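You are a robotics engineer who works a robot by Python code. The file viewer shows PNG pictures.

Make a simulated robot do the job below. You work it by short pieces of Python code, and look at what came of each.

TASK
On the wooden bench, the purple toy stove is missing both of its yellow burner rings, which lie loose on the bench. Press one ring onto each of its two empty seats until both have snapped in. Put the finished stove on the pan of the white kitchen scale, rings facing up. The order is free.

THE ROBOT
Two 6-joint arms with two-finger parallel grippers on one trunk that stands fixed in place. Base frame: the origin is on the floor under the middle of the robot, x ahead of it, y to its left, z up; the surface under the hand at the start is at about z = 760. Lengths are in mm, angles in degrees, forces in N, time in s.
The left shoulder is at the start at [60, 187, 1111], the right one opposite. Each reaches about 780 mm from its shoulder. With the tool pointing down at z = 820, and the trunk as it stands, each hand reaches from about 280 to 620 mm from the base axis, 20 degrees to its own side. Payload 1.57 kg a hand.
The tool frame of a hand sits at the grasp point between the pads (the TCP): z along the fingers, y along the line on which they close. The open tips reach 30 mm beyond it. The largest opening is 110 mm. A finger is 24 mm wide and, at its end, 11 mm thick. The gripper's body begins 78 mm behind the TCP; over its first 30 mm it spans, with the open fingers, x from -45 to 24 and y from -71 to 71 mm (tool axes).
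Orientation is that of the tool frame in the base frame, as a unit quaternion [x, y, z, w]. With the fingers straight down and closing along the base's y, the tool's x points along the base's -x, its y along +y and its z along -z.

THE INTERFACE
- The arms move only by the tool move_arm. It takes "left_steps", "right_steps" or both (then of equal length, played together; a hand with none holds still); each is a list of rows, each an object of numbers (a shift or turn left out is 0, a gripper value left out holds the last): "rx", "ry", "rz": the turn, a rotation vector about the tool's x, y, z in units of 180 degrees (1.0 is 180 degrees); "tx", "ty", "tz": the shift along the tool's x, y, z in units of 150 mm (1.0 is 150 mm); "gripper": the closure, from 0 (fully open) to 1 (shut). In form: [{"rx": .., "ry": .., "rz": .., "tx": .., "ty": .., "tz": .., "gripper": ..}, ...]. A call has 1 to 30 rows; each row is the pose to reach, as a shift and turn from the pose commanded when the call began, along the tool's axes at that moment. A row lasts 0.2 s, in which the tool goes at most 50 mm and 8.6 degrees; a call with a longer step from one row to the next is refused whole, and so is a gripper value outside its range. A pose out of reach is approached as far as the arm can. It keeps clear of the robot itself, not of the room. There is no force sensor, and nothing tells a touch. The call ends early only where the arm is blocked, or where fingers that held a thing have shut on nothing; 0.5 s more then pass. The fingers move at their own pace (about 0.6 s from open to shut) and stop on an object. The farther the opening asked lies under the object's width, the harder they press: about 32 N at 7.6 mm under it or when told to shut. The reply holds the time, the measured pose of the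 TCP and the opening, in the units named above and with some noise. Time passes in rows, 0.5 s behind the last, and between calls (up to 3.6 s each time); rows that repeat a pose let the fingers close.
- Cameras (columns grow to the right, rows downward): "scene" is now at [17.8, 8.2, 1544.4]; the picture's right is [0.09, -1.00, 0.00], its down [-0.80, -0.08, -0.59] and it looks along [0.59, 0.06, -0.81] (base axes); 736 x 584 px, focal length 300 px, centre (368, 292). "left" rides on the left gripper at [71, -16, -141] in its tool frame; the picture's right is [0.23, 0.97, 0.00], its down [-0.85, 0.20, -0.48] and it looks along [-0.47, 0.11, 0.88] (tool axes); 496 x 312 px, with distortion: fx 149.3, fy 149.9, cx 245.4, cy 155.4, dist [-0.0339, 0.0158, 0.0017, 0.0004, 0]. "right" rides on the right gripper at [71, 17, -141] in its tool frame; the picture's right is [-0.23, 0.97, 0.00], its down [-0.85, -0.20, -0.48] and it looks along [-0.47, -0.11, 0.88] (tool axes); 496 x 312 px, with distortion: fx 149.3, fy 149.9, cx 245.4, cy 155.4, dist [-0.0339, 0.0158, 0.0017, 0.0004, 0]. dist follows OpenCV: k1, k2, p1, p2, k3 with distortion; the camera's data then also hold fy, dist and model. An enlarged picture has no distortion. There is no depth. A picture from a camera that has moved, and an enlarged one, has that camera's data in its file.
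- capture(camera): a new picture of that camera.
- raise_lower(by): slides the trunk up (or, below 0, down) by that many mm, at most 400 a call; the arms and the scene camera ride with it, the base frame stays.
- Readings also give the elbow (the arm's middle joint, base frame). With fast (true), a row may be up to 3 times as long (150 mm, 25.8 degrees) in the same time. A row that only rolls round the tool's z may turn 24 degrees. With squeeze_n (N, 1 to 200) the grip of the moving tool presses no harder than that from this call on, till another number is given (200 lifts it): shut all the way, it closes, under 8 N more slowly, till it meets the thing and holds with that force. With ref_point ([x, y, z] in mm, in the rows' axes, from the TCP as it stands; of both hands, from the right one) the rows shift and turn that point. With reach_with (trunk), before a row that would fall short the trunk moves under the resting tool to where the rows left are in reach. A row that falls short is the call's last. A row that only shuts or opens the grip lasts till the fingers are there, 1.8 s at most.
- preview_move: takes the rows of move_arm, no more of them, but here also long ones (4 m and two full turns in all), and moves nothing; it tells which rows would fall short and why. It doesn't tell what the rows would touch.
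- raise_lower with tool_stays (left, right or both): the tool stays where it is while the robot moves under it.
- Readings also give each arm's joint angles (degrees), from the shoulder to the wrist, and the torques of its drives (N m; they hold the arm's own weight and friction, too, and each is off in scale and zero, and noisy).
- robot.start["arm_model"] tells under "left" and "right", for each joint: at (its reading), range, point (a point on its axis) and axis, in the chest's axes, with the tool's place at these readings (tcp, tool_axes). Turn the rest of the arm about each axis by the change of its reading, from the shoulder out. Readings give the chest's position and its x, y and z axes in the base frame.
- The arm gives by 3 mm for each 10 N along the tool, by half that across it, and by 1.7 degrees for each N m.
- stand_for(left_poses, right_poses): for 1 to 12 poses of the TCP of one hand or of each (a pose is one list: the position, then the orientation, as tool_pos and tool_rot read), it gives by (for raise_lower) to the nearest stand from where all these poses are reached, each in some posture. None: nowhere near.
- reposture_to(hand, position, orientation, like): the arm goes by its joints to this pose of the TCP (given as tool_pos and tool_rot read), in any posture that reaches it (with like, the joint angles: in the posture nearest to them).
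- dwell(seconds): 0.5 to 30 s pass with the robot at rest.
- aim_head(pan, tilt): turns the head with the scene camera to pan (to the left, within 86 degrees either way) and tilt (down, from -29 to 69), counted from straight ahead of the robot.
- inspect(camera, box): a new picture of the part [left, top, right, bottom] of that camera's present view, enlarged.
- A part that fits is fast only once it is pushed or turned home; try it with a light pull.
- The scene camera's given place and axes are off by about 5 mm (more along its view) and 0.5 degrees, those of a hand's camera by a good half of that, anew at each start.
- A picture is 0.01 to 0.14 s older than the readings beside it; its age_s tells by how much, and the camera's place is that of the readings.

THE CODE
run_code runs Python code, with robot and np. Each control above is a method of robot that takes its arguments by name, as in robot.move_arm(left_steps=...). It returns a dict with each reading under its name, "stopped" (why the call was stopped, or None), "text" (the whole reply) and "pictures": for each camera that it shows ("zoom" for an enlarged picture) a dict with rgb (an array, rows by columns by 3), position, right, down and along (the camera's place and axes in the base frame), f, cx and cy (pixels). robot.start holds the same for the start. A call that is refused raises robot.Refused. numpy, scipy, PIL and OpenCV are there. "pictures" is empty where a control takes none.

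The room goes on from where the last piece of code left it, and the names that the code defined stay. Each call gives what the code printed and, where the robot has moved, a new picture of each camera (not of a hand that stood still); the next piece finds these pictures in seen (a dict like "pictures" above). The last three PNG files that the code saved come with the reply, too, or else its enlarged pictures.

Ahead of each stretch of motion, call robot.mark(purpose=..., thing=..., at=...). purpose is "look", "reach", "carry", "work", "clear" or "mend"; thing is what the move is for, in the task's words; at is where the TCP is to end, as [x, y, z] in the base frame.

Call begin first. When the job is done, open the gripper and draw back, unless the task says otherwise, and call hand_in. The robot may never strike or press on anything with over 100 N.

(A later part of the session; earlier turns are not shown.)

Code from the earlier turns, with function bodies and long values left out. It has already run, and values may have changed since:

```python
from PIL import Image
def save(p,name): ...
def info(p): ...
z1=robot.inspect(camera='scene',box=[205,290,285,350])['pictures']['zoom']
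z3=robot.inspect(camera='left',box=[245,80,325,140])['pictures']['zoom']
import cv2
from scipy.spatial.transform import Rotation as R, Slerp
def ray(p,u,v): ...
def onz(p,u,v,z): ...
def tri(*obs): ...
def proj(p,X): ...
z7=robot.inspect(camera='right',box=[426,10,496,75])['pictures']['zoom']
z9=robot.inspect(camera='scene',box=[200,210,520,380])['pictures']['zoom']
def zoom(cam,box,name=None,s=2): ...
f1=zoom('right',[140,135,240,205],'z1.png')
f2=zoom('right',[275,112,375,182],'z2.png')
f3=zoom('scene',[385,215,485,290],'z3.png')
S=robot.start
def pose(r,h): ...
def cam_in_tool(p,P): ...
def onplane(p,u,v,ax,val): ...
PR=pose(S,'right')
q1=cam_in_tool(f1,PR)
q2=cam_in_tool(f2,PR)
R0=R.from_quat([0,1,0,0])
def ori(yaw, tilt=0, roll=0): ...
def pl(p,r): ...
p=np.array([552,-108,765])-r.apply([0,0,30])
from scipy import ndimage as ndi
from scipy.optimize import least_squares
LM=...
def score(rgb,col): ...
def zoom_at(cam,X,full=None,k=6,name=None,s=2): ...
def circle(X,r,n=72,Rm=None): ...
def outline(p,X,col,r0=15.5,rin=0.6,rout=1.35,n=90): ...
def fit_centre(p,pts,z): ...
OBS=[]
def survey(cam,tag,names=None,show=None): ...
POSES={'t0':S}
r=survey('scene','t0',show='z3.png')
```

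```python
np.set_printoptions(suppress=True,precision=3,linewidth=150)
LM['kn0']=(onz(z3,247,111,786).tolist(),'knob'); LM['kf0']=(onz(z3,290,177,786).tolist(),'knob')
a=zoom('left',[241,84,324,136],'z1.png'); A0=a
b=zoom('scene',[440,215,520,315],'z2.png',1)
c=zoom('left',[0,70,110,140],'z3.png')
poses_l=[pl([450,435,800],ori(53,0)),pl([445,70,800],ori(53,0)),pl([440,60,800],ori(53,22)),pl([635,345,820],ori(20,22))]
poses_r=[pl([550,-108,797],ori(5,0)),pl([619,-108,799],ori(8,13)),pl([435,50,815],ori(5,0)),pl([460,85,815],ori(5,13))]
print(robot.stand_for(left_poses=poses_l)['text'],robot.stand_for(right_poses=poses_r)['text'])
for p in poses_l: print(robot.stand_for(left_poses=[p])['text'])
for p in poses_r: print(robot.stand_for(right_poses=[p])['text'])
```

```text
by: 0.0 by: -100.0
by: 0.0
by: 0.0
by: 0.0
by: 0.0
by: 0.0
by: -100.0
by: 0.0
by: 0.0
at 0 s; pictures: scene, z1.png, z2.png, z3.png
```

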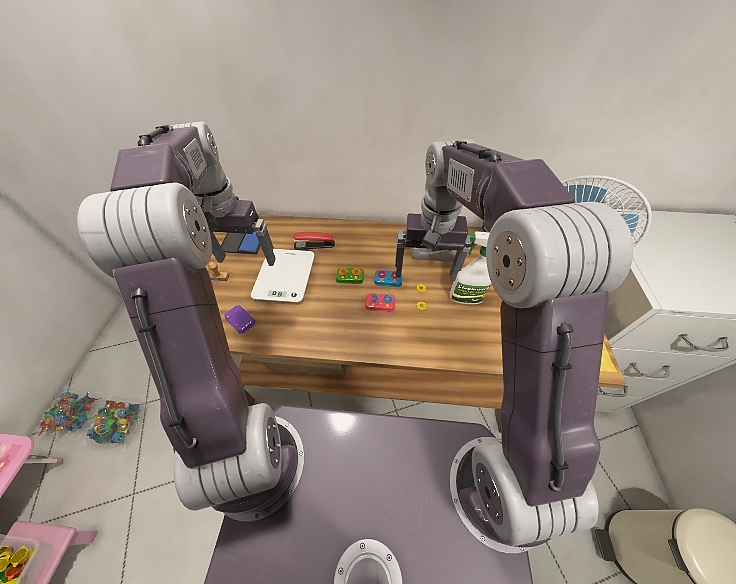

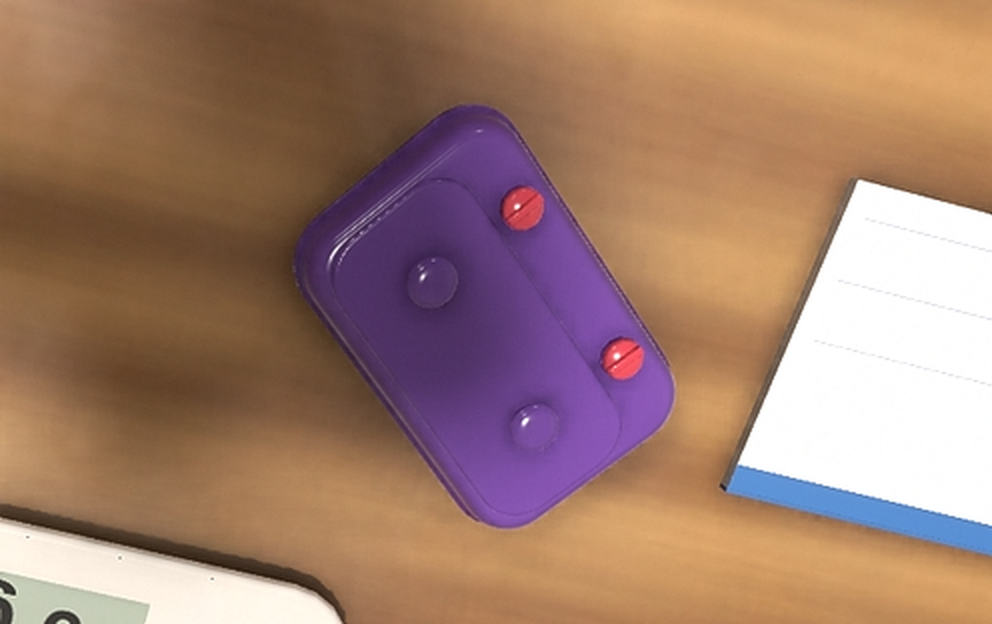

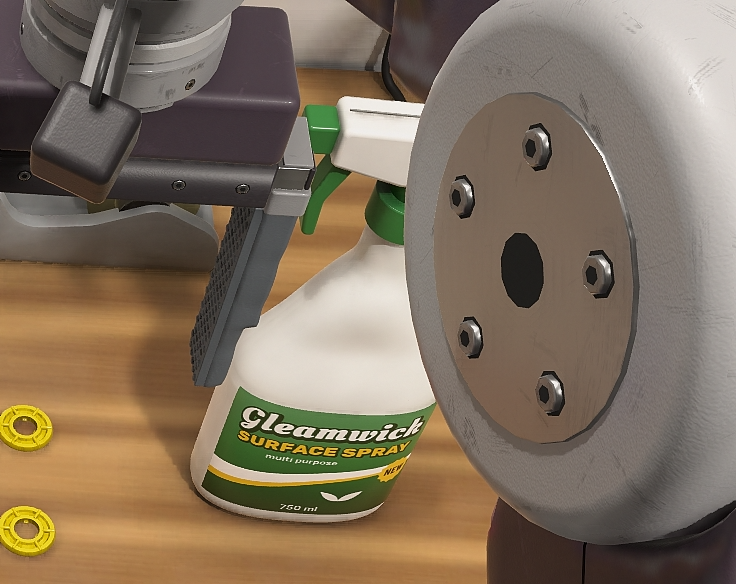

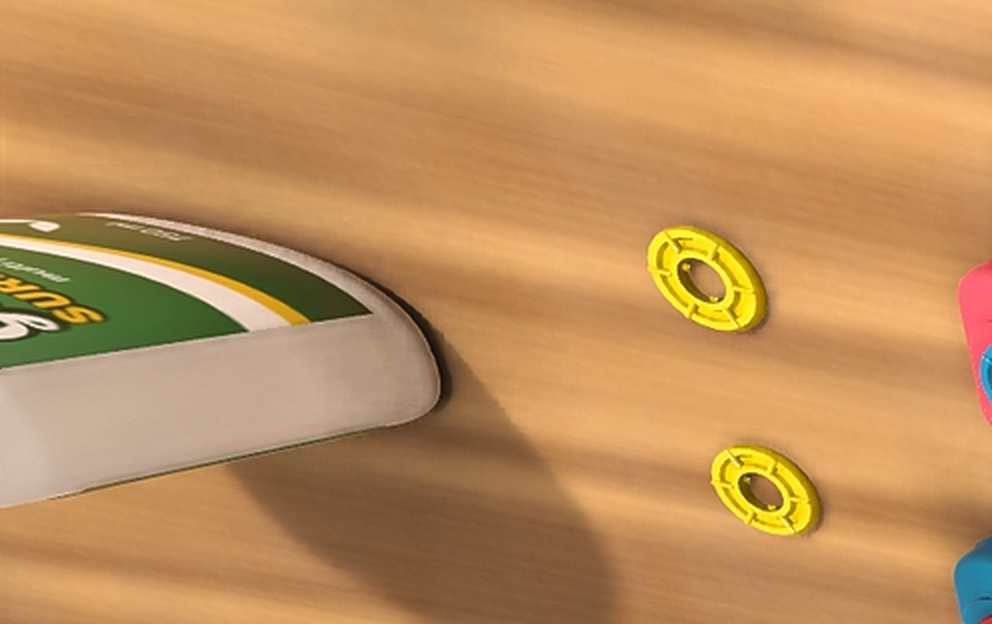

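```python
s1=onz(A0,433/2,282/2,788); s2=onz(A0,534/2,427/2,788); print(s1,s2,np.linalg.norm(s2-s1))
u=(s2-s1)/np.linalg.norm(s2-s1); w=np.array([-u[1],u[0],0]); print('heading',np.degrees(np.arctan2(u[1],u[0])))
mid=(s1+s2)/2
for nm,(a_,b_,z) in dict(back=(370,390,767),nearend=(380,172,767),front=(600,255,782),farend=(600,473,782),k1=(522,208,787),k2=(621,358,787)).items():
    X=onz(A0,a_/2,b_/2,z); print(nm,round((X-mid)@u,1),round((X-mid)@w,1))
survey('left','t0',['kn0','kf0']); survey('scene','t0',['kn0','kf0'])

AM=S['arm_model']
def fk(h,q,chest):
    m=AM[h]; Rr=R.identity(); t=np.zeros(3)
    for i in range(7):
        ax=np.array(m['axis'][i])
        if not ax.any(): continue
        Ri=R.from_rotvec(ax/np.linalg.norm(ax)*np.radians(q[i]-m['at'][i])); pt=np.array(m['point'][i])
        t=t+Rr.apply(pt-Ri.apply(pt)); Rr=Rr*Ri
    return np.array(chest)+t+Rr.apply(m['tcp']), Rr*R.from_matrix(np.array(m['tool_axes']).T)
def ik(h,p,r,chest,q0=None):
    q0=np.array(AM[h]['at'] if q0 is None else q0,float)
    def f(q):
        a,b=fk(h,q,chest); return np.r_[a-p,200*(b*r.inv()).as_rotvec(),1e-4*(q-q0)]
    s=least_squares(f,q0); return s.x.round(1), round(float(np.linalg.norm(s.fun[:6])),2)
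for dz in (0,-60,-100):
    ch=np.array(S['chest position'])+[0,0,dz]; print(dz)
    for p in poses_l: print(' L',*ik('left',np.array(p[:3]),R.from_quat(p[3:]),ch))
    for p in poses_r: print(' R',*ik('right',np.array(p[:3]),R.from_quat(p[3:]),ch))
```

```text
[448.321 417.54  788.   ] [474.46  451.646 788.   ] 42.97054883948846
heading 52.53292652191639
back -4.0 -25.3
nearend -44.2 5.1
front -0.5 33.1
farend 43.6 6.6
k1 -22.0 24.3
k2 20.9 24.3
left kn0 [428.8  432.16   4.8   -0.07   0.05] 0.04 
left kf0 [454.95 466.58   4.81  -0.12   0.08] 0.05 
scene kn0 not found
scene kf0 not found
0
 L [32.5 63.6 -0.  75.1 -0.  41.5 20.6] 0.0
 L [-16.9  55.    0.   96.6   0.1  28.5  69.8] 0.0
 L [-31.6  55.7  -0.  101.9 -49.2  29.4 129.4] 0.0
 L [14.5 72.5 -0.  53.5 -3.8 32.2  8.3] 0.0
 R [-9.2 70.9 -0.  58.5 -0.  50.6  4.2] 0.0
 R [-8.1 75.2 -0.  49.8 -0.1 42.1  0.2] 0.0
 R [-32.4  58.3   0.   83.    0.   38.7  27.3] 0.0
 R [-37.8  58.2  -0.   85.2 -15.8  26.5  46.3] 0.0
-60
 L [32.5 55.2 -0.  77.1 -0.  47.7 20.6] 0.0
 L [-16.9  45.8   0.   98.4   0.1  35.9  69.8] 0.0
 L [-31.6  45.8  -0.  104.5 -40.9  34.6 119.6] 0.0
 L [14.5 64.5  0.  56.1 -3.3 37.5  7.7] 0.0
 R [-9.2 62.8  0.  61.3 -0.  56.1  4.2] 0.0
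 R [-8.1 66.9  0.  53.3 -0.1 46.9  0.1] 0.0
 R [-32.4  50.1  -0.   84.2   0.   45.8  27.3] 0.0
 R [-37.8  49.8   0.   86.7 -12.8  33.3  42.8] 0.0
-100
 L [32.5 50.5 -0.  76.7 -0.  52.9 20.6] 0.0
 L [-16.9  40.3   0.   98.    0.1  41.8  69.8] 0.0
 L [-31.6  39.7  -0.  104.7 -36.   39.2 113.5] 0.0
 L [14.5 60.3 -0.  55.5 -3.  42.4  7.3] 0.0
 R [-9.2 58.3 -0.  60.9 -0.  60.9  4.2] 0.0
 R [-8.1 62.5 -0.  53.1 -0.1 51.5  0.1] 0.0
 R [-32.4  45.4   0.   83.3   0.   51.5  27.3] 0.0
 R [-37.8  44.8   0.   86.  -11.2  38.8  40.9] 0.0
at 0 s; pictures: 063_zoom.png, 065_zoom.png, 066_zoom.png
```

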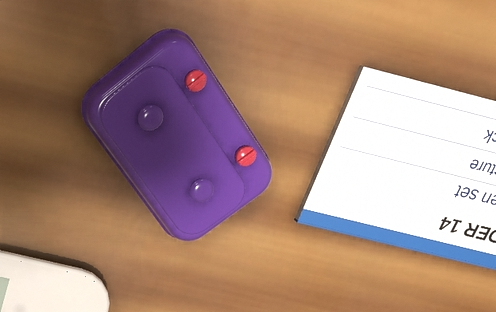

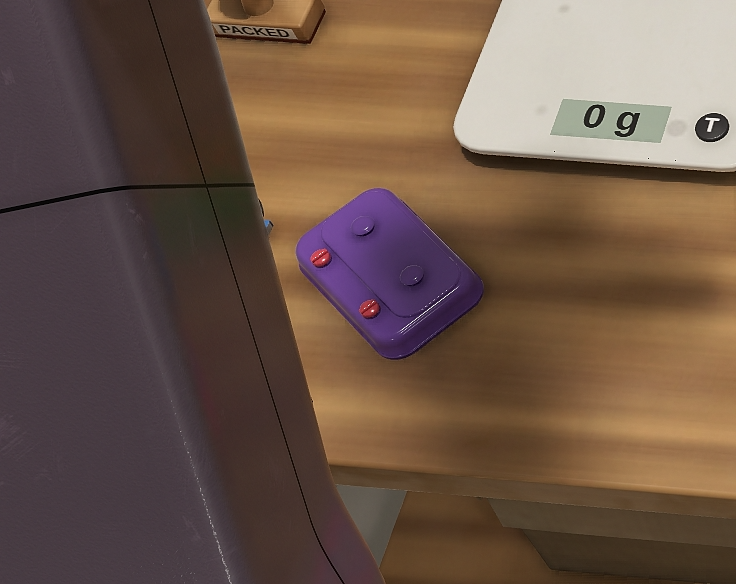

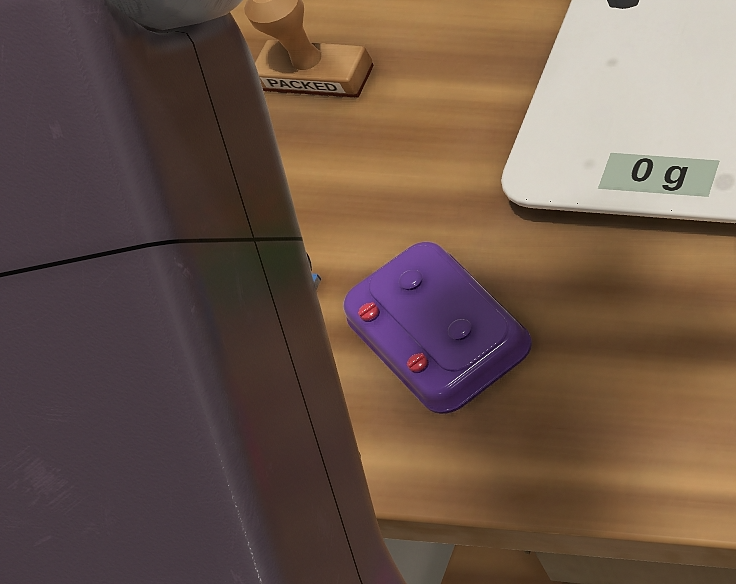

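```python
from scipy.interpolate import PchipInterpolator, CubicSpline
CMD={h:[*pose(S,h),0.0] for h in ('left','right')}
LAST=S
def g_of(w): return float(np.clip(1-w/110.,0,1))
def plan(h,wps,speed=200,n=None,rotspeed=32):
    # wps: list of (pos, rot or None, width or None); smooth path through them
    P=[CMD[h][0]];Q=[CMD[h][1]];G=[CMD[h][2]]
    for p,r,w_ in wps:
        P.append(np.array(p,float));Q.append(Q[-1] if r is None else r);G.append(G[-1] if w_ is None else g_of(w_))
    d=[0]+[max(np.linalg.norm(P[i+1]-P[i])/speed,np.degrees((Q[i+1]*Q[i].inv()).magnitude())/rotspeed,1e-3) for i in range(len(P)-1)]
    s=np.cumsum(d);T=s[-1]
    if n is None: n=max(1,int(np.ceil(T/0.2+ (2 if T>0.3 else 0.5))))
    k=np.arange(n); v=np.minimum(1,np.minimum((k+0.8)/2.2,(n-1-k+0.6)/2.6)); t=np.cumsum(v)/v.sum()*T
    fp=PchipInterpolator(s,np.array(P)); fr=PchipInterpolator(s,np.array([(Q[0].inv()*q).as_rotvec() for q in Q]))
    return [(fp(x),Q[0]*R.from_rotvec(fr(x)),float(np.interp(x,s,G))) for x in t]
def rows(h,path):
    p0,r0,g0=CMD[h];out=[]
    for p,r,g in path:
        t=r0.inv().apply(p-p0)/150; v=(r0.inv()*r).as_rotvec()/np.pi
        out.append(dict(tx=float(t[0]),ty=float(t[1]),tz=float(t[2]),rx=float(v[0]),ry=float(v[1]),rz=float(v[2]),gripper=float(np.clip(g,0,1))))
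    return out
def report(r,hs=('left','right')):
    print('t',r.get('time_s'),'stopped',r['stopped'],'chest',r.get('chest position'))
    for h in hs:
        p,q=pose(r,h)
        print(h,'pos',p,'err',p-CMD[h][0],'roterr',np.degrees((q*CMD[h][1].inv()).as_rotvec()),'w',r[h+'_gripper_width'],'\n   q',r[h+'_joint angles'],'tau',r[h+'_joint torques'])
LOG=[]
def run(left=None,right=None,**kw):
    global LAST
    paths={h:list(p) for h,p in (('left',left),('right',right)) if p}
    n=max(map(len,paths.values()))
    for h in paths: paths[h]+= [paths[h][-1]]*(n-len(paths[h]))
    r=robot.move_arm(**{h+'_steps':rows(h,p) for h,p in paths.items()},**kw)
    for h,p in paths.items(): CMD[h]=[np.array(p[-1][0]),p[-1][1],p[-1][2]]
    LAST=r; LOG.append(({h:list(CMD[h]) for h in CMD},{k:v for k,v in r.items() if k!='pictures'})); report(r,list(paths))
    if r['stopped'] or 'short' in r['text']: print(r['text'])
    return r
def prev(left=None,right=None):
    paths={h:list(p) for h,p in (('left',left),('right',right)) if p}
    n=max(map(len,paths.values()))
    for h in paths: paths[h]+= [paths[h][-1]]*(n-len(paths[h]))
    print(robot.preview_move(**{h+'_steps':rows(h,p) for h,p in paths.items()})['text'])
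def grip(h,w_,after=None):
    p,r,g=CMD[h] if after is None else after[-1]
    return (after or [])+[(p,r,g_of(w_))]
robot.mark(purpose='reach',thing='purple toy stove',at=[456,436,802])
r=robot.raise_lower(by=-100); print(r['text'])
for h in CMD: CMD[h][0]=CMD[h][0]+[0,0,-100]
report(r); POSES['t1']=r
survey('right','t1'); survey('left','t1'); survey('scene','t1')
pa=plan('left',[([456,436,860],ori(52.5),86)]); print(len(pa)); prev(left=pa)
```

```text
time_s: 1.8
left_tool_pos: [463.9, 334.6, 958.2]
left_tool_rot: [0.0, 1.0, -0.001, -0.001]
left_gripper_width: 110.1
left_joint angles: [20.1, 31.2, 0.0, 74.3, 0.0, 74.5, -20.1]
left_joint torques: [-0.14, -11.61, -0.45, -4.74, -0.06, -0.07, 0.0]
left_elbow: [225.6, 247.2, 1237.2]
right_tool_pos: [461.6, -82.2, 951.4]
right_tool_rot: [0.0, 1.0, -0.001, -0.002]
right_gripper_width: 110.0
right_joint angles: [-14.7, 28.5, 0.0, 80.8, 0.0, 70.7, 14.7]
right_joint torques: [-0.77, -9.27, -0.81, -5.45, 0.11, 0.12, -0.28]
right_elbow: [221.9, -143.4, 1246.4]
trunk travel left (down, up): [-539.0, 451.0]
chest position: [0.9, 0.7, 1010.8]
chest axes: [[1.0, 0.0, -0.0014], [0.0, 1.0, -0.0007], [0.0014, 0.0007, 1.0]]
head pan, tilt: [5.4, 53.5]
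t 1.8 stopped None chest [0.9, 0.7, 1010.8]
left pos [463.9 334.6 958.2] err [ 0.3  0.3 -0.7] roterr [-0.115 -0.115  0.   ] w 110.1 
   q [20.1, 31.2, 0.0, 74.3, 0.0, 74.5, -20.1] tau [-0.14, -11.61, -0.45, -4.74, -0.06, -0.07, 0.0]
right pos [461.6 -82.2 951.4] err [-0.7 -0.3  0.1] roterr [-0.115  0.     0.   ] w 110.0 
   q [-14.7, 28.5, 0.0, 80.8, 0.0, 70.7, 14.7] tau [-0.77, -9.27, -0.81, -5.45, 0.11, 0.12, -0.28]
right yn [ 551.35 -108.61   15.27    0.13   -0.01] 0.12 
right yf [ 620.43 -108.52   15.34    0.26   -0.08] 0.1 
right pb not found
right br1 not found
right br2 not found
right go1 not found
right go2 not found
left yn [ 555.84 -105.81   15.97   -0.67   -0.55] 0.13 
left yf [ 624.34 -105.76   15.89   -0.57   -0.79] 0.15 
left pb [560.34   1.71  15.71  -0.37  -0.56] 0.1 
left br1 not found
left br2 not found
left go1 not found
left go2 not found
left kn0 [428.5  431.48   4.74  -0.11   0.06] 0.06 
left kf0 [454.27 465.63   4.79  -0.14   0.13] 0.08 
scene yn [ 546.69 -107.67   15.28    0.28   -0.1 ] 0.3 
scene yf [ 615.4  -107.7    15.34    0.33   -0.13] 0.21 
scene pb [550.73  -1.65  15.41   0.43   0.03] 0.06 
scene br1 not found
scene br2 not found
scene go1 not found
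scene go2 not found
scene kn0 not found
scene kf0 not found
11
every row is in reach
at 2 s; pictures: scene, right, left, 093_zoom.png, 094_zoom.png, 095_zoom.png
```

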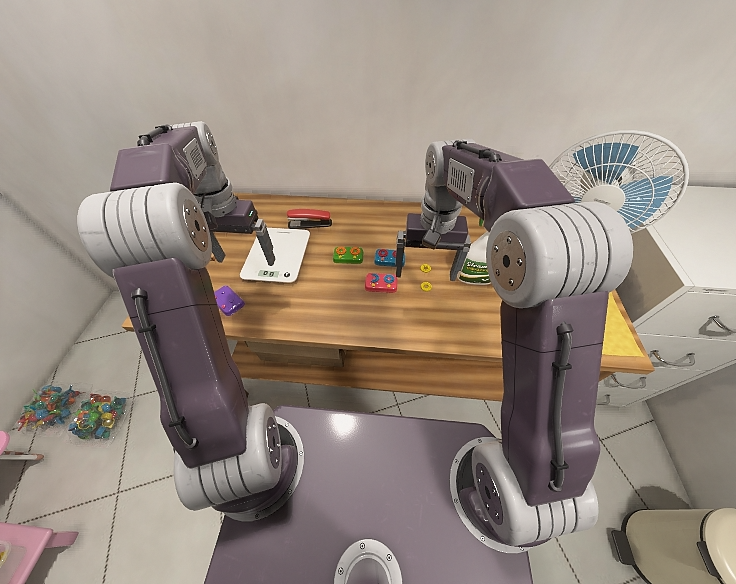

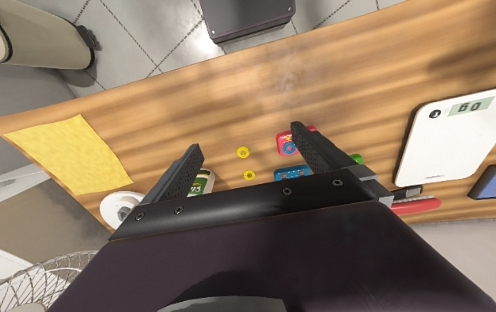

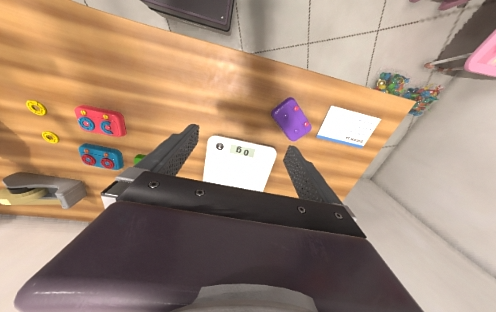

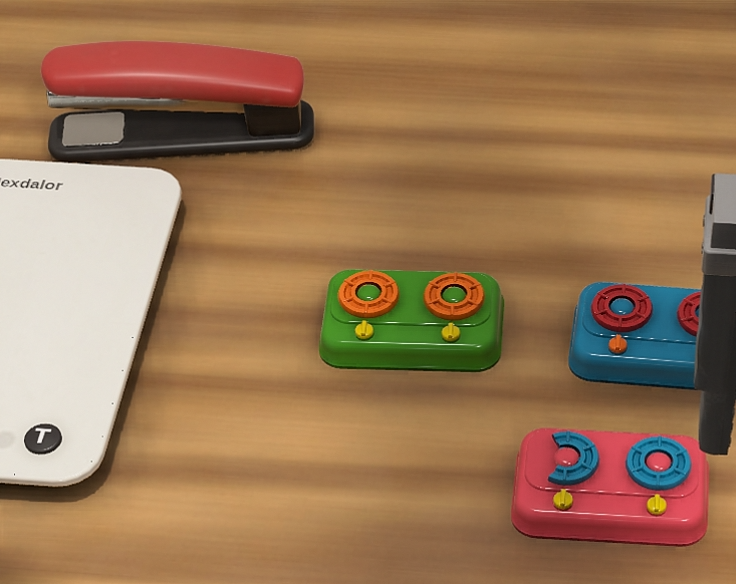

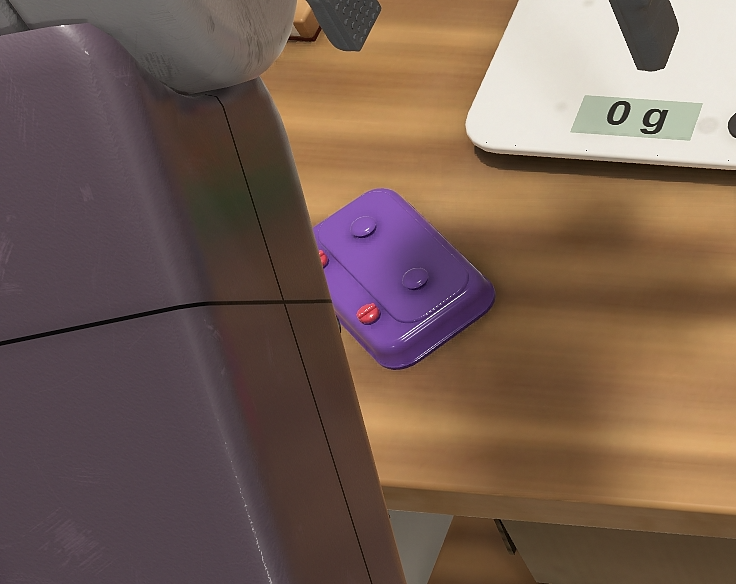

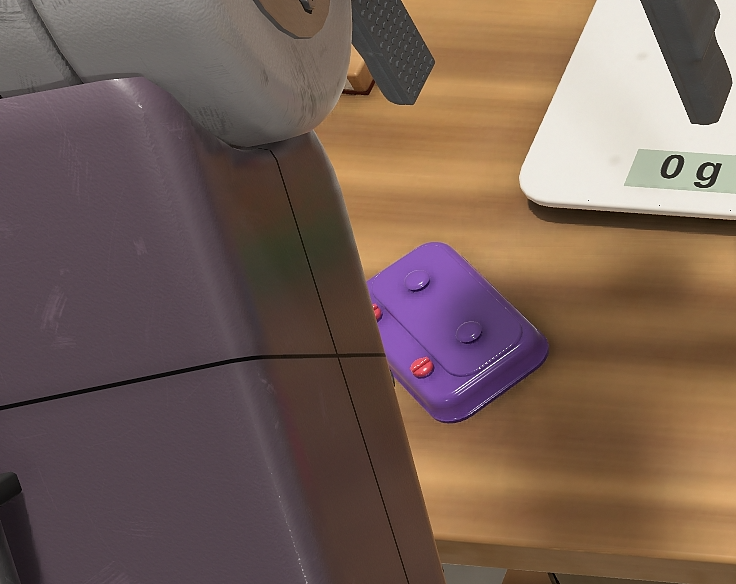

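```python
r=run(left=pa); POSES['t2']=r
survey('left','t2',['yn','yf','pb','kn0','kf0','br1','br2','go1','go2'])
for o in OBS:
    if o['cam']!='scene' and o['nm'] in('yn','kn0'):
        q=cam_in_tool(o['p'],pose(POSES[o['tag']],o['cam'])); print(o['cam'],o['tag'],q['position'],q['along'],q['right'])
A1=zoom_at('left',[456,436,780],k=3.5,name='z1.png')
```

```text
t 5.5 stopped None chest [1.1, 1.0, 1010.8]
left pos [454.3 434.9 861.9] err [-1.7 -1.1  1.9] roterr [ 0.255 -0.258  0.22 ] w 85.4 
   q [32.1, 44.6, 0.0, 72.8, 0.0, 62.1, 20.5] tau [-0.48, -13.95, -0.66, -4.63, -0.06, 0.02, 0.02]
left kn0 [430.07 437.27   4.69  -0.11  -0.  ] 0.09 
left kf0 [455.9  471.28   4.8   -0.15   0.1 ] 0.1 
right t0 [  73.155   17.9   -138.508] [-0.467 -0.109  0.877] [-0.227  0.974 -0.   ]
left t0 [  71.265  -18.4   -141.116] [-0.468  0.108  0.877] [0.226 0.974 0.   ]
left t0 [  71.265  -18.4   -141.116] [-0.468  0.108  0.877] [0.226 0.974 0.   ]
right t1 [  70.465   17.618 -141.055] [-0.467 -0.11   0.878] [-0.228  0.974  0.   ]
left t1 [  71.083  -18.883 -141.321] [-0.466  0.111  0.878] [ 0.229  0.973 -0.002]
left t1 [  71.083  -18.883 -141.321] [-0.466  0.111  0.878] [ 0.229  0.973 -0.002]
left t2 [  70.135  -18.61  -139.826] [-0.466  0.107  0.878] [0.226 0.974 0.001]
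at 6 s; pictures: scene, left, z1.png
```

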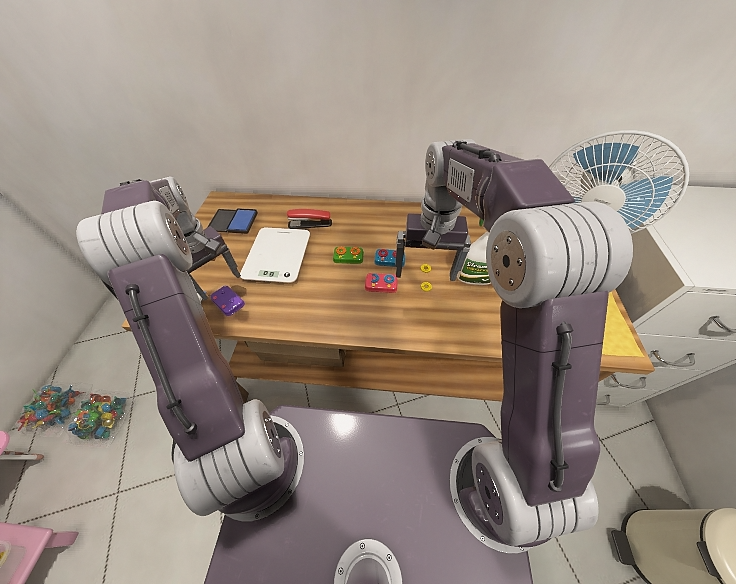

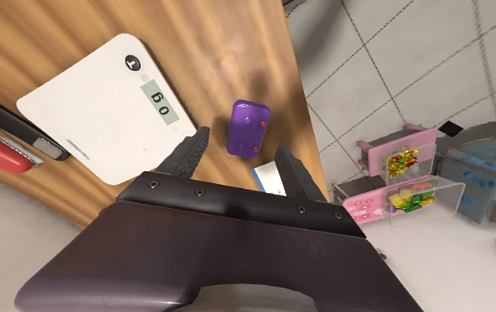

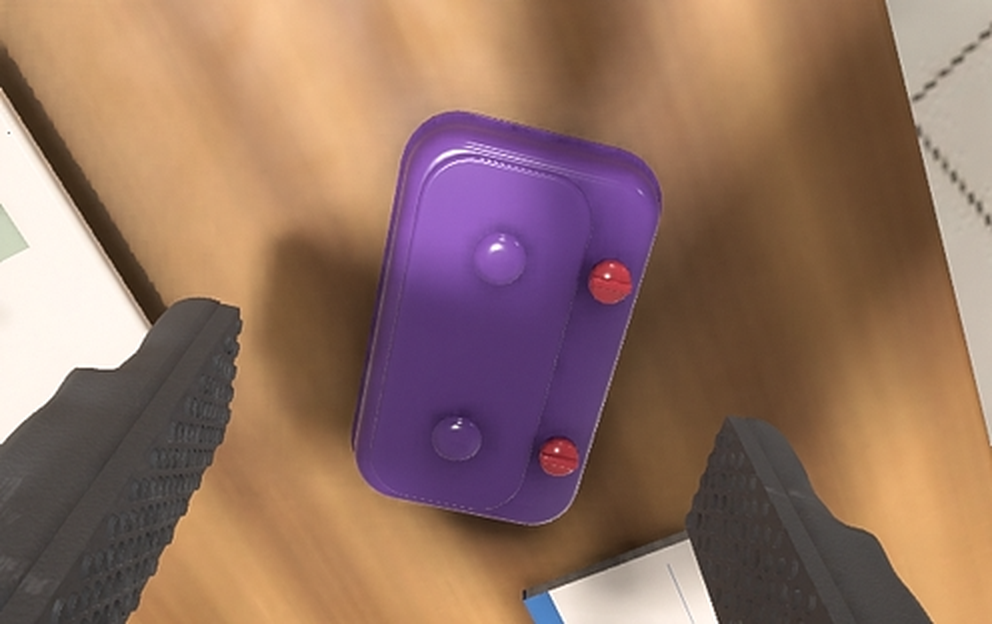

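```python
survey('right','t2',['yn','yf']); survey('scene','t2',['yn','yf','pb'])
seenk=set()
for o in OBS:
    k=(o['cam'],o['tag'])
    if k in seenk: continue
    seenk.add(k); print(k,o['nm'],o['p']['position'],o['p']['along'],o['p']['right'], (o['uv']-[o['p']['cx'],o['p']['cy']])/o['p']['f']*1000)
report(LAST)
for nm in LM:
    for cam in ('left','right','scene'):
        ob=[(o['p'],*o['uv']) for o in OBS if o['nm']==nm and o['cam']==cam]
        if len(ob)>1: print(nm,cam,tri(*ob))
for i in range(3): print(robot.capture(camera='right')['pictures']['right']['position'])
```

```text
right yn [ 551.48 -108.66   15.31    0.14   -0.02] 0.08 
right yf [ 620.67 -108.53   15.42    0.28   -0.08] 0.09 
scene yn [ 546.75 -107.74   15.28    0.25   -0.1 ] 0.11 
scene yf [ 615.5  -107.72   15.32    0.34   -0.14] 0.27 
scene pb [550.78  -1.7   15.43   0.41   0.01] 0.06 
('right', 't0') yn [ 389.7  -64.  1190.1] [ 0.464 -0.109 -0.879] [ 0.227  0.974 -0.001] [ -12.6   -123.803]
('left', 't0') yn [ 392.9  315.9 1200.3] [ 0.465  0.108 -0.879] [-0.226  0.974  0.001] [-1108.159  -369.716]
('scene', 't0') yn [  17.8    8.2 1544.4] [ 0.591  0.055 -0.805] [ 0.094 -0.996  0.001] [177.98   46.419]
('right', 't1') yn [ 391.7  -64.3 1092.7] [ 0.463 -0.111 -0.879] [ 0.228  0.974 -0.003] [-15.759 -22.706]
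('left', 't1') yn [ 393.1  316.  1099.7] [ 0.465  0.11  -0.879] [-0.229  0.974  0.   ] [-1404.217  -322.74 ]
('scene', 't1') yn [  17.4    8.1 1444.6] [ 0.591  0.055 -0.805] [ 0.094 -0.996  0.001] [193.768 -17.843]
('left', 't2') kn0 [ 426.   367.2 1001.3] [ 0.201  0.44  -0.875] [-0.912  0.411 -0.004] [ 117.463 -212.131]
('right', 't2') yn [ 391.9  -64.  1092.3] [ 0.463 -0.112 -0.879] [ 0.228  0.974 -0.004] [-16.477 -21.831]
('scene', 't2') yn [  17.7    8.5 1444.6] [ 0.591  0.055 -0.805] [ 0.094 -0.996  0.001] [194.09  -17.772]
t 5.5 stopped None chest [1.1, 1.0, 1010.8]
left pos [454.3 434.9 861.9] err [-1.7 -1.1  1.9] roterr [ 0.255 -0.258  0.22 ] w 85.4 
   q [32.1, 44.6, 0.0, 72.8, 0.0, 62.1, 20.5] tau [-0.48, -13.95, -0.66, -4.63, -0.06, 0.02, 0.02]
right pos [461.8 -81.9 950.9] err [-0.5  0.  -0.4] roterr [-0.115  0.     0.   ] w 110.0 
   q [-14.7, 28.6, 0.0, 80.9, 0.0, 70.6, 14.7] tau [-0.96, -9.67, -0.96, -5.62, 0.1, 0.19, -0.29]
yn left (array([ 560.7, -120.8,  758.6]), [0.85, 0.85])
yn right (array([ 538.7, -104.9,  795.8]), [0.38, 0.21, 0.19])
yn scene (array([ 558.3, -110.4,  755.2]), [0.35, 0.19, 0.18])
yf left (array([ 631.4, -120.3,  759. ]), [0.85, 0.85])
yf right (array([ 606.1, -105.4,  790.5]), [0.63, 0.36, 0.3])
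yf scene (array([ 628.8, -110.5,  754.8]), [0.4, 0.19, 0.23])
pb left (array([566.3, -11. , 775.8]), [0.73, 0.73])
pb scene (array([563.4,  -2.2, 772.4]), [0.46, 0.24, 0.23])
kn0 left (array([430. , 437.3, 774.6]), [1.91, 1.55, 3.46])
kf0 left (array([453.2, 462.8, 797.3]), [0.35, 2.52, 2.82])
[ 391.9  -64.  1092.3]
[ 391.9  -64.  1092.3]
[ 391.9  -64.  1092.3]
at 6 s; pictures: 109_zoom.png, 110_zoom.png, 111_zoom.png
```

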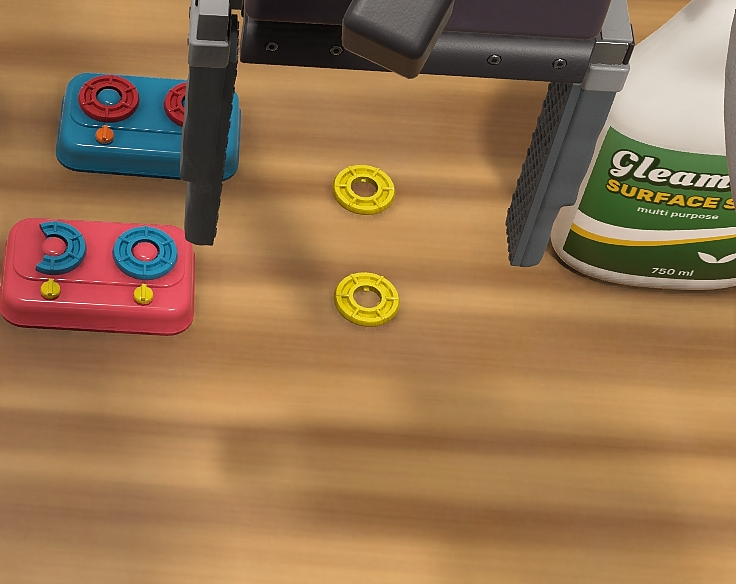

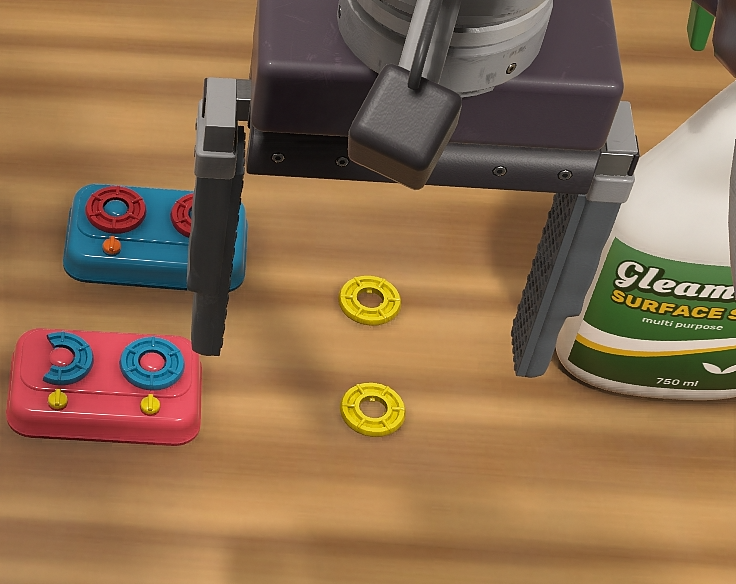

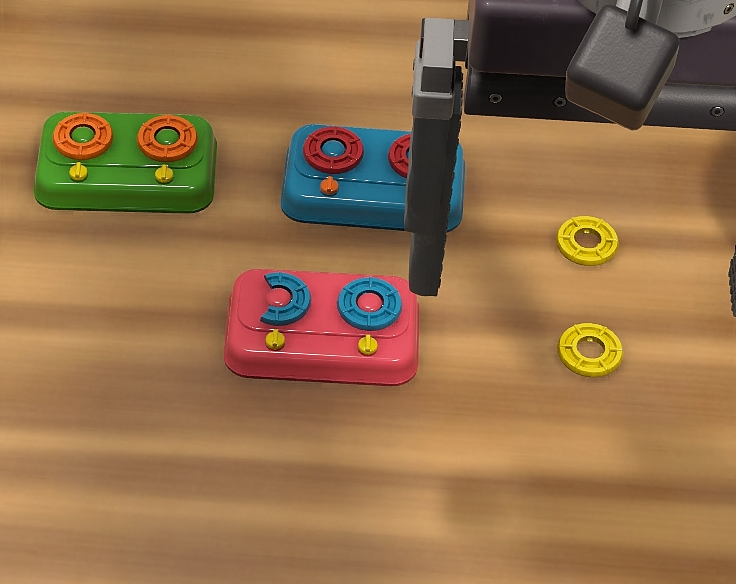

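```python
def camR(p): 
    return R.from_matrix(np.array([p['right'],p['down'],p['along']]).T)
NOM={'left':(np.array([71,-17.5,-141.]),R.from_matrix(np.array([[0.227,0.974,0],[-0.855,0.199,-0.479],[-0.467,0.109,0.878]]).T)),
     'right':(np.array([71,17.3,-141.]),R.from_matrix(np.array([[-0.228,0.974,0],[-0.855,-0.2,-0.479],[-0.467,-0.11,0.878]]).T))}
def nrm(p,uv): return (np.array(uv,float)-[p['cx'],p['cy']])/p['f']
def add(cam,tag,nm,p,u,v,sig=1.0,X=None):
    OBS.append(dict(cam=cam,tag=tag,nm=nm,p=p,uv=np.array([u,v],float),sig=sig))
    if nm not in LM: LM[nm]=(list(X),'none')
FING=[]  # (hand, xy normalised, side, width, corner(+1 camera side))
def BA(verbose=True):
    views=sorted({(o['cam'],o['tag']) for o in OBS}); 
    names=sorted({o['nm'] for o in OBS})
    base={}
    for c,t in views:
        if c=='scene':
            p=next(o['p'] for o in OBS if (o['cam'],o['tag'])==(c,t)); base[c,t]=(np.array(p['position']),camR(p))
        else: base[c,t]=pose(POSES[t],c)
    ci={'left':0,'right':6,'scene':12}; nv=len(views); o0=18+6*nv; o1=o0+3*len(names)
    def mount(x,c):
        t,r=NOM.get(c,(np.zeros(3),R.identity())); i=ci[c]
        return t+x[i:i+3], r*R.from_rotvec(np.radians(x[i+3:i+6]))
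    def tool(x,k):
        i=18+6*views.index(k); t,r=base[k]; return t+x[i:i+3], R.from_rotvec(np.radians(x[i+3:i+6]))*r
    def cams(x):
        out={}
        for k in views:
            t,r=tool(x,k); mt,mr=mount(x,k[0]); out[k]=(t+r.apply(mt),(r*mr).as_matrix())
        return out
    def f(x):
        C=cams(x); res=[]
        for o in OBS:
            t,M=C[o['cam'],o['tag']]; j=o0+3*names.index(o['nm']); c=(x[j:j+3]-t)@M
            res+=list((c[:2]/c[2]-nrm(o['p'],o['uv']))*o['p']['f']/o.get('sig',0.5))
        for h,xy,side,wd,cn in FING:
            mt,mr=mount(x,h); c=mr.inv().apply(np.array([cn*(12+x[o1]),side*(wd/2+x[o1+1]),30+x[o1+2]])-mt)
            res+=list((c[:2]/c[2]-xy)*900/1.0)
        res+=list(x[:18]/np.array([2.5]*3+[0.3]*3+[2.5]*3+[0.3]*3+[5]*3+[0.5]*3))
        res+=list(x[18:o0]/np.tile([0.45]*3+[0.1]*3,nv))
        res+=list(x[o1:]/np.array([1,1,1.0]))
        res+=list((x[o0:o1]-x0[o0:o1])/100)
        return np.array(res)
    x0=np.r_[np.zeros(o0),np.concatenate([LM[n][0] for n in names]),0,0,0]
    s=least_squares(f,x0,loss='soft_l1',f_scale=2); x=s.x; sd=np.sqrt(np.diag(np.linalg.inv(s.jac.T@s.jac)))
    out=dict(X={n:x[o0+3*i:o0+3*i+3] for i,n in enumerate(names)},mount={c:mount(x,c) for c in ci},cams=cams(x),tool={k:tool(x,k) for k in views},fing=x[o1:])
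    if verbose:
        for c in ci: print(c,x[ci[c]:ci[c]+6],sd[ci[c]:ci[c]+6])
        for i,n in enumerate(names): print(n,x[o0+3*i:o0+3*i+3],sd[o0+3*i:o0+3*i+3])
        print('finger',x[o1:],sd[o1:],'rms',np.sqrt(np.mean(s.fun**2)),'max obs',np.abs(s.fun[:2*len(OBS)]).max(),'fing res',s.fun[2*len(OBS):2*len(OBS)+2*len(FING)].round(1))
        print('max pose corr',np.abs(x[18:o0].reshape(-1,6)).max(0))
    return out
def fixed(p,B,cam,tag):
    t,M=B['cams'][cam,tag]; q=dict(p); q.update(position=t,right=M[:,0],down=M[:,1],along=M[:,2]); return q
add('scene','t0','kn0',z1,291.5,341,1.5); add('scene','t0','kf0',z1,217.5,262.5,1.5)
add('right','t0','kn0',z7,828/2,170/2,2); add('right','t0','kf0',z7,947/2,268/2,2)
B=BA()
F1=zoom('left',[165,115,248,167],'z1.png'); F2=zoom('left',[240,130,323,182],'z2.png')
```

```text
left [ 4.679  0.768 -0.986 -0.04   0.221  0.06 ] [1.25  1.317 2.046 0.211 0.184 0.189]
right [-0.606  0.704  3.091 -0.113 -0.308 -0.076] [1.67  1.905 2.2   0.199 0.208 0.185]
scene [ 2.886 -3.032 -8.275 -0.072 -0.174  0.299] [3.265 3.515 2.951 0.234 0.215 0.193]
br1 [657.753 -22.793 781.205] [1.94  1.834 2.879]
br2 [658.547  21.182 781.286] [1.832 1.702 2.841]
kf0 [450.705 471.759 781.778] [1.101 1.469 3.225]
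kn0 [424.263 436.834 781.659] [0.982 1.158 3.035]
pb [558.811  -2.688 781.233] [1.599 1.623 2.752]
yf [ 623.091 -110.723  763.903] [2.115 2.103 3.018]
yn [ 553.221 -110.671  763.954] [1.918 2.037 2.975]
finger [0. 0. 0.] [1. 1. 1.] rms 0.36031476594346573 max obs 0.6028556812712726 fing res []
max pose corr [0.267 0.263 0.693 0.042 0.057 0.03 ]
at 6 s; pictures: z1.png, z2.png
```

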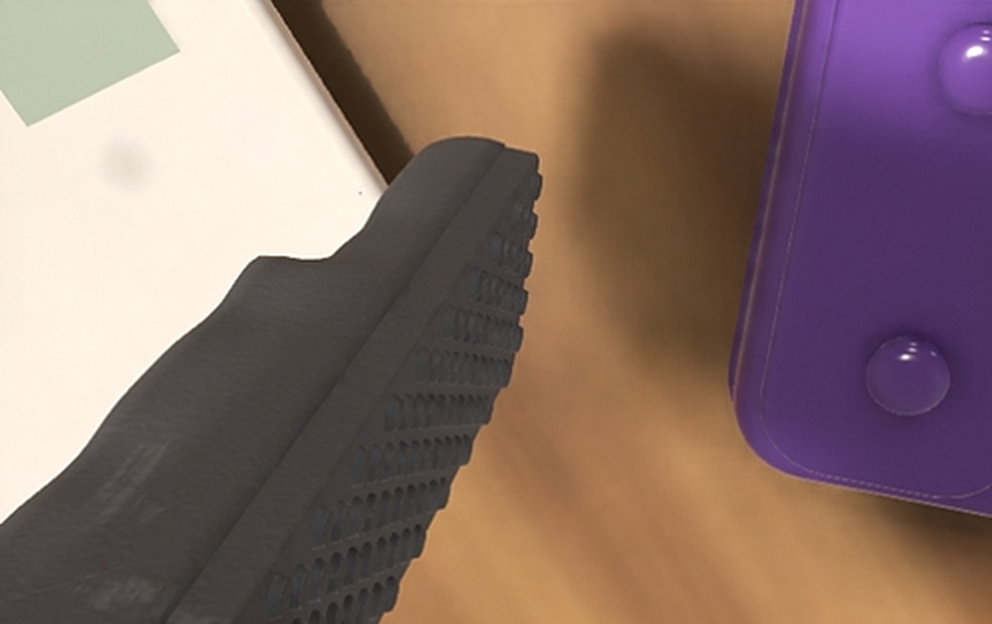

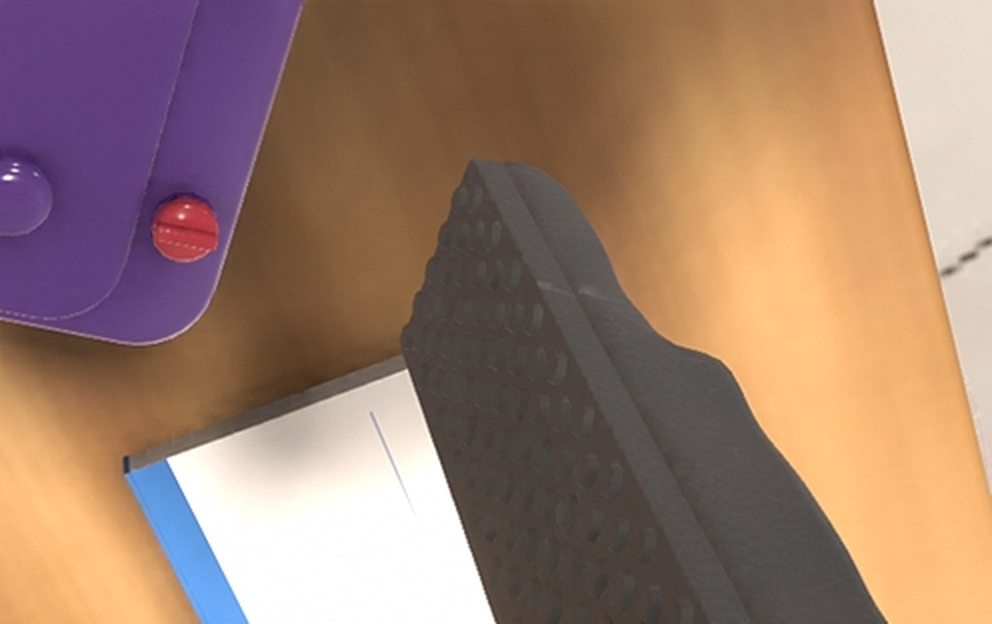

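```python
FING+= [('left',nrm(F1,(538/2,155/2)),-1,85.4,1),('left',nrm(F2,(473/2,159/2)),1,85.4,1),('left',nrm(F2,(403/2,355/2)),1,85.4,-1),
        ('right',nrm(f1,(569/2,76/2)),-1,110,1),('right',nrm(f1,(630/2,219/2)),-1,110,-1),('right',nrm(f2,(185/2,99/2)),1,110,1)]
B=BA()
p=fixed(A1,B,'left','t2')
s1=onz(p,500/2,259/2,783); s2=onz(p,456.5/2,438/2,783); print(s1,s2,np.linalg.norm(s2-s1))
u=(s2-s1)/np.linalg.norm(s2-s1); w=np.array([-u[1],u[0],0]); print('heading',np.degrees(np.arctan2(u[1],u[0])))
mid=(s1+s2)/2
for nm,(a_,b_,z) in dict(back=(373,310,763),nearend=(550,128,763),front=(622,350,775),farend=(460,512,776),card=(524,597,762),card2=(688,533,762),scale=(165,310,770)).items():
    X=onz(p,a_/2,b_/2,z); print(nm,round((X-mid)@u,1),round((X-mid)@w,1))
print(mid+5*w)
```

```text
left [ 4.158  1.622  0.532  0.107  0.222 -0.014] [0.863 0.509 1.399 0.169 0.138 0.09 ]
right [-0.51   0.901  5.26  -0.15  -0.246 -0.12 ] [0.828 0.565 1.279 0.183 0.16  0.095]
scene [ 3.109 -2.905 -6.787 -0.131 -0.221  0.231] [2.9   3.331 1.561 0.228 0.185 0.125]
br1 [657.706 -22.122 779.408] [1.219 0.615 2.336]
br2 [658.475  21.848 779.439] [1.154 0.588 2.27 ]
kf0 [450.177 472.279 779.816] [0.654 1.225 2.72 ]
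kn0 [423.766 437.343 779.688] [0.567 0.88  2.499]
pb [558.745  -2.147 779.582] [0.932 0.516 2.177]
yf [ 623.043 -110.035  762.328] [1.291 0.719 2.512]
yn [ 553.166 -110.058  762.531] [1.08  0.684 2.446]
finger [-0.078  1.039 -0.434] [0.147 0.36  0.955] rms 0.41383837840415244 max obs 0.6211692120763452 fing res [-0.2  0.5  0.7  0.6 -0.4 -1.5 -0.2 -1.   0.4  0.9 -0.2  0.1]
max pose corr [0.385 0.213 0.635 0.041 0.065 0.029]
[443.388 422.087 783.   ] [469.676 456.646 783.   ] 43.420913457037365
heading 52.74109606079593
back 2.6 -25.1
nearend -47.1 5.4
front -5.3 33.1
farend 44.8 5.8
card 75.1 30.4
card2 44.9 68.3
scale 11.2 -71.9
[452.552 442.394 783.   ]
at 6 s; pictures: none, as the robot has not moved
```

```python
robot.mark(purpose='reach',thing='purple toy stove',at=[453,442,795])
pa=plan('left',[([453.5,441.5,820],ori(52.6),None),([453.3,442.3,795],None,None)],speed=100)
r=run(left=grip('left',48,pa),squeeze_n=20); POSES['t3']=r
A2=zoom_at('left',[453,442,775],k=3,name='z1.png')
```

```text
t 8.3 stopped None chest [1.1, 1.1, 1010.8]
left pos [451.7 441.7 796.1] err [-1.6 -0.6  1.1] roterr [-0.207 -0.358  0.017] w 58.0 
   q [33.1, 51.1, 0.0, 75.7, 0.4, 52.9, 19.3] tau [0.2, -14.81, -0.61, -3.96, 0.05, -0.09, 0.0]
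at 8 s; pictures: scene, left, z1.png
```

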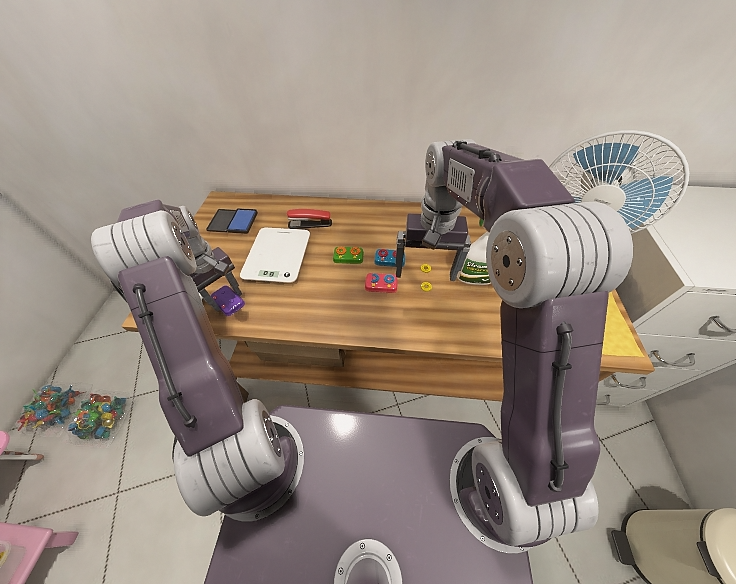

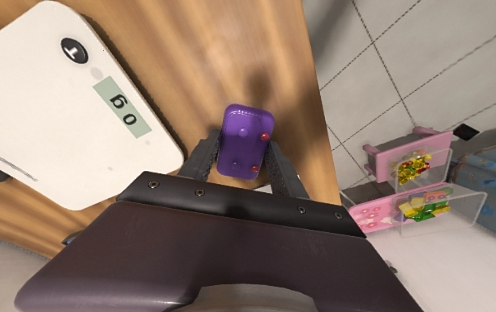

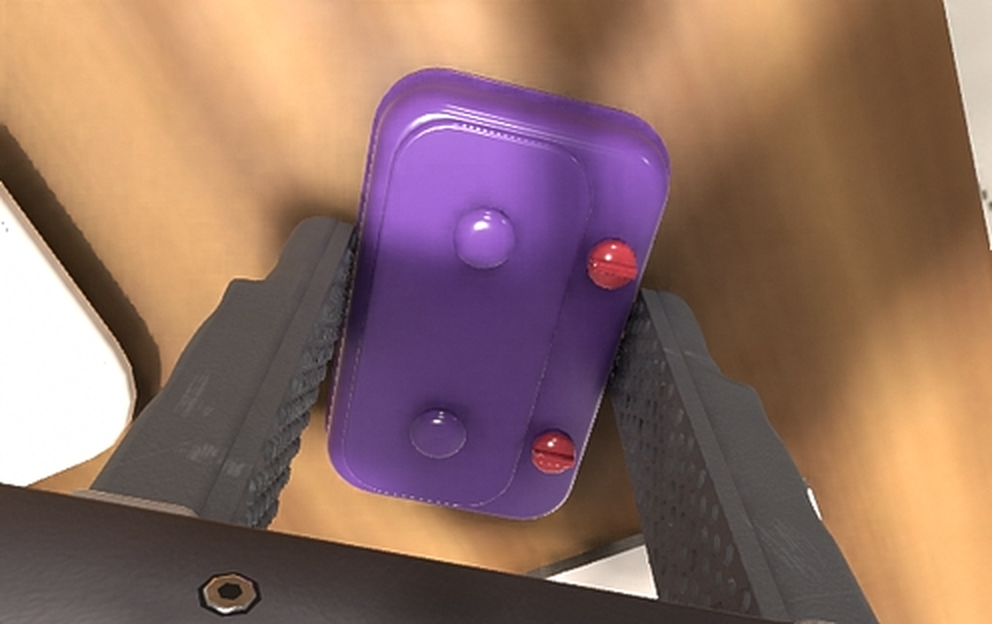

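```python
robot.mark(purpose='carry',thing='purple toy stove',at=[440,52,795])
pl_=plan('left',[([452,436,828],None,None),([445,370,850],None,None),([440,130,850],None,None),([440,56,822],None,None),([440,52,794.7],None,None)],speed=170)
pr_=plan('right',[([530,-106,905],ori(-4),60),([553,-110,850],ori(-5),48)],n=11)
print(len(pl_)); prev(left=pl_,right=pr_)
r=run(left=pl_,right=pr_); POSES['t4']=r
A3=zoom_at('scene',[440,52,775],k=6,name='z1.png',s=1)
survey('right','t4',['yn','yf','pb','br1','br2'],show='z2.png')
```

```text
16
every row is in reach
t 12.5 stopped None chest [2.6, -0.7, 1011.0]
left pos [440.4  51.4 795.9] err [ 0.4 -0.6  1.2] roterr [ 0.204 -0.155  0.12 ] w 58.0 
   q [-19.8, 40.3, 0.0, 98.6, -0.2, 40.9, 72.7] tau [-0.02, -12.15, -0.29, -3.52, -0.13, -0.12, 0.05]
right pos [ 551.5 -110.2  849.3] err [-1.5 -0.2 -0.7] roterr [-0.015 -0.343  0.071] w 47.1 
   q [-9.0, 53.1, 0.0, 58.8, -0.2, 67.7, 14.1] tau [-1.27, -13.18, -1.08, -5.3, 0.04, 0.12, -0.24]
right yn [ 550.81 -108.32   15.31    0.17   -0.02] 0.05 
right yf [ 619.71 -108.07   15.34    0.23   -0.08] 0.1 
right pb [555.93  -1.95  15.36  -0.08   0.26] 0.09 
right br1 not found
right br2 not found
at 13 s; pictures: scene, right, left, z1.png, z2.png
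```

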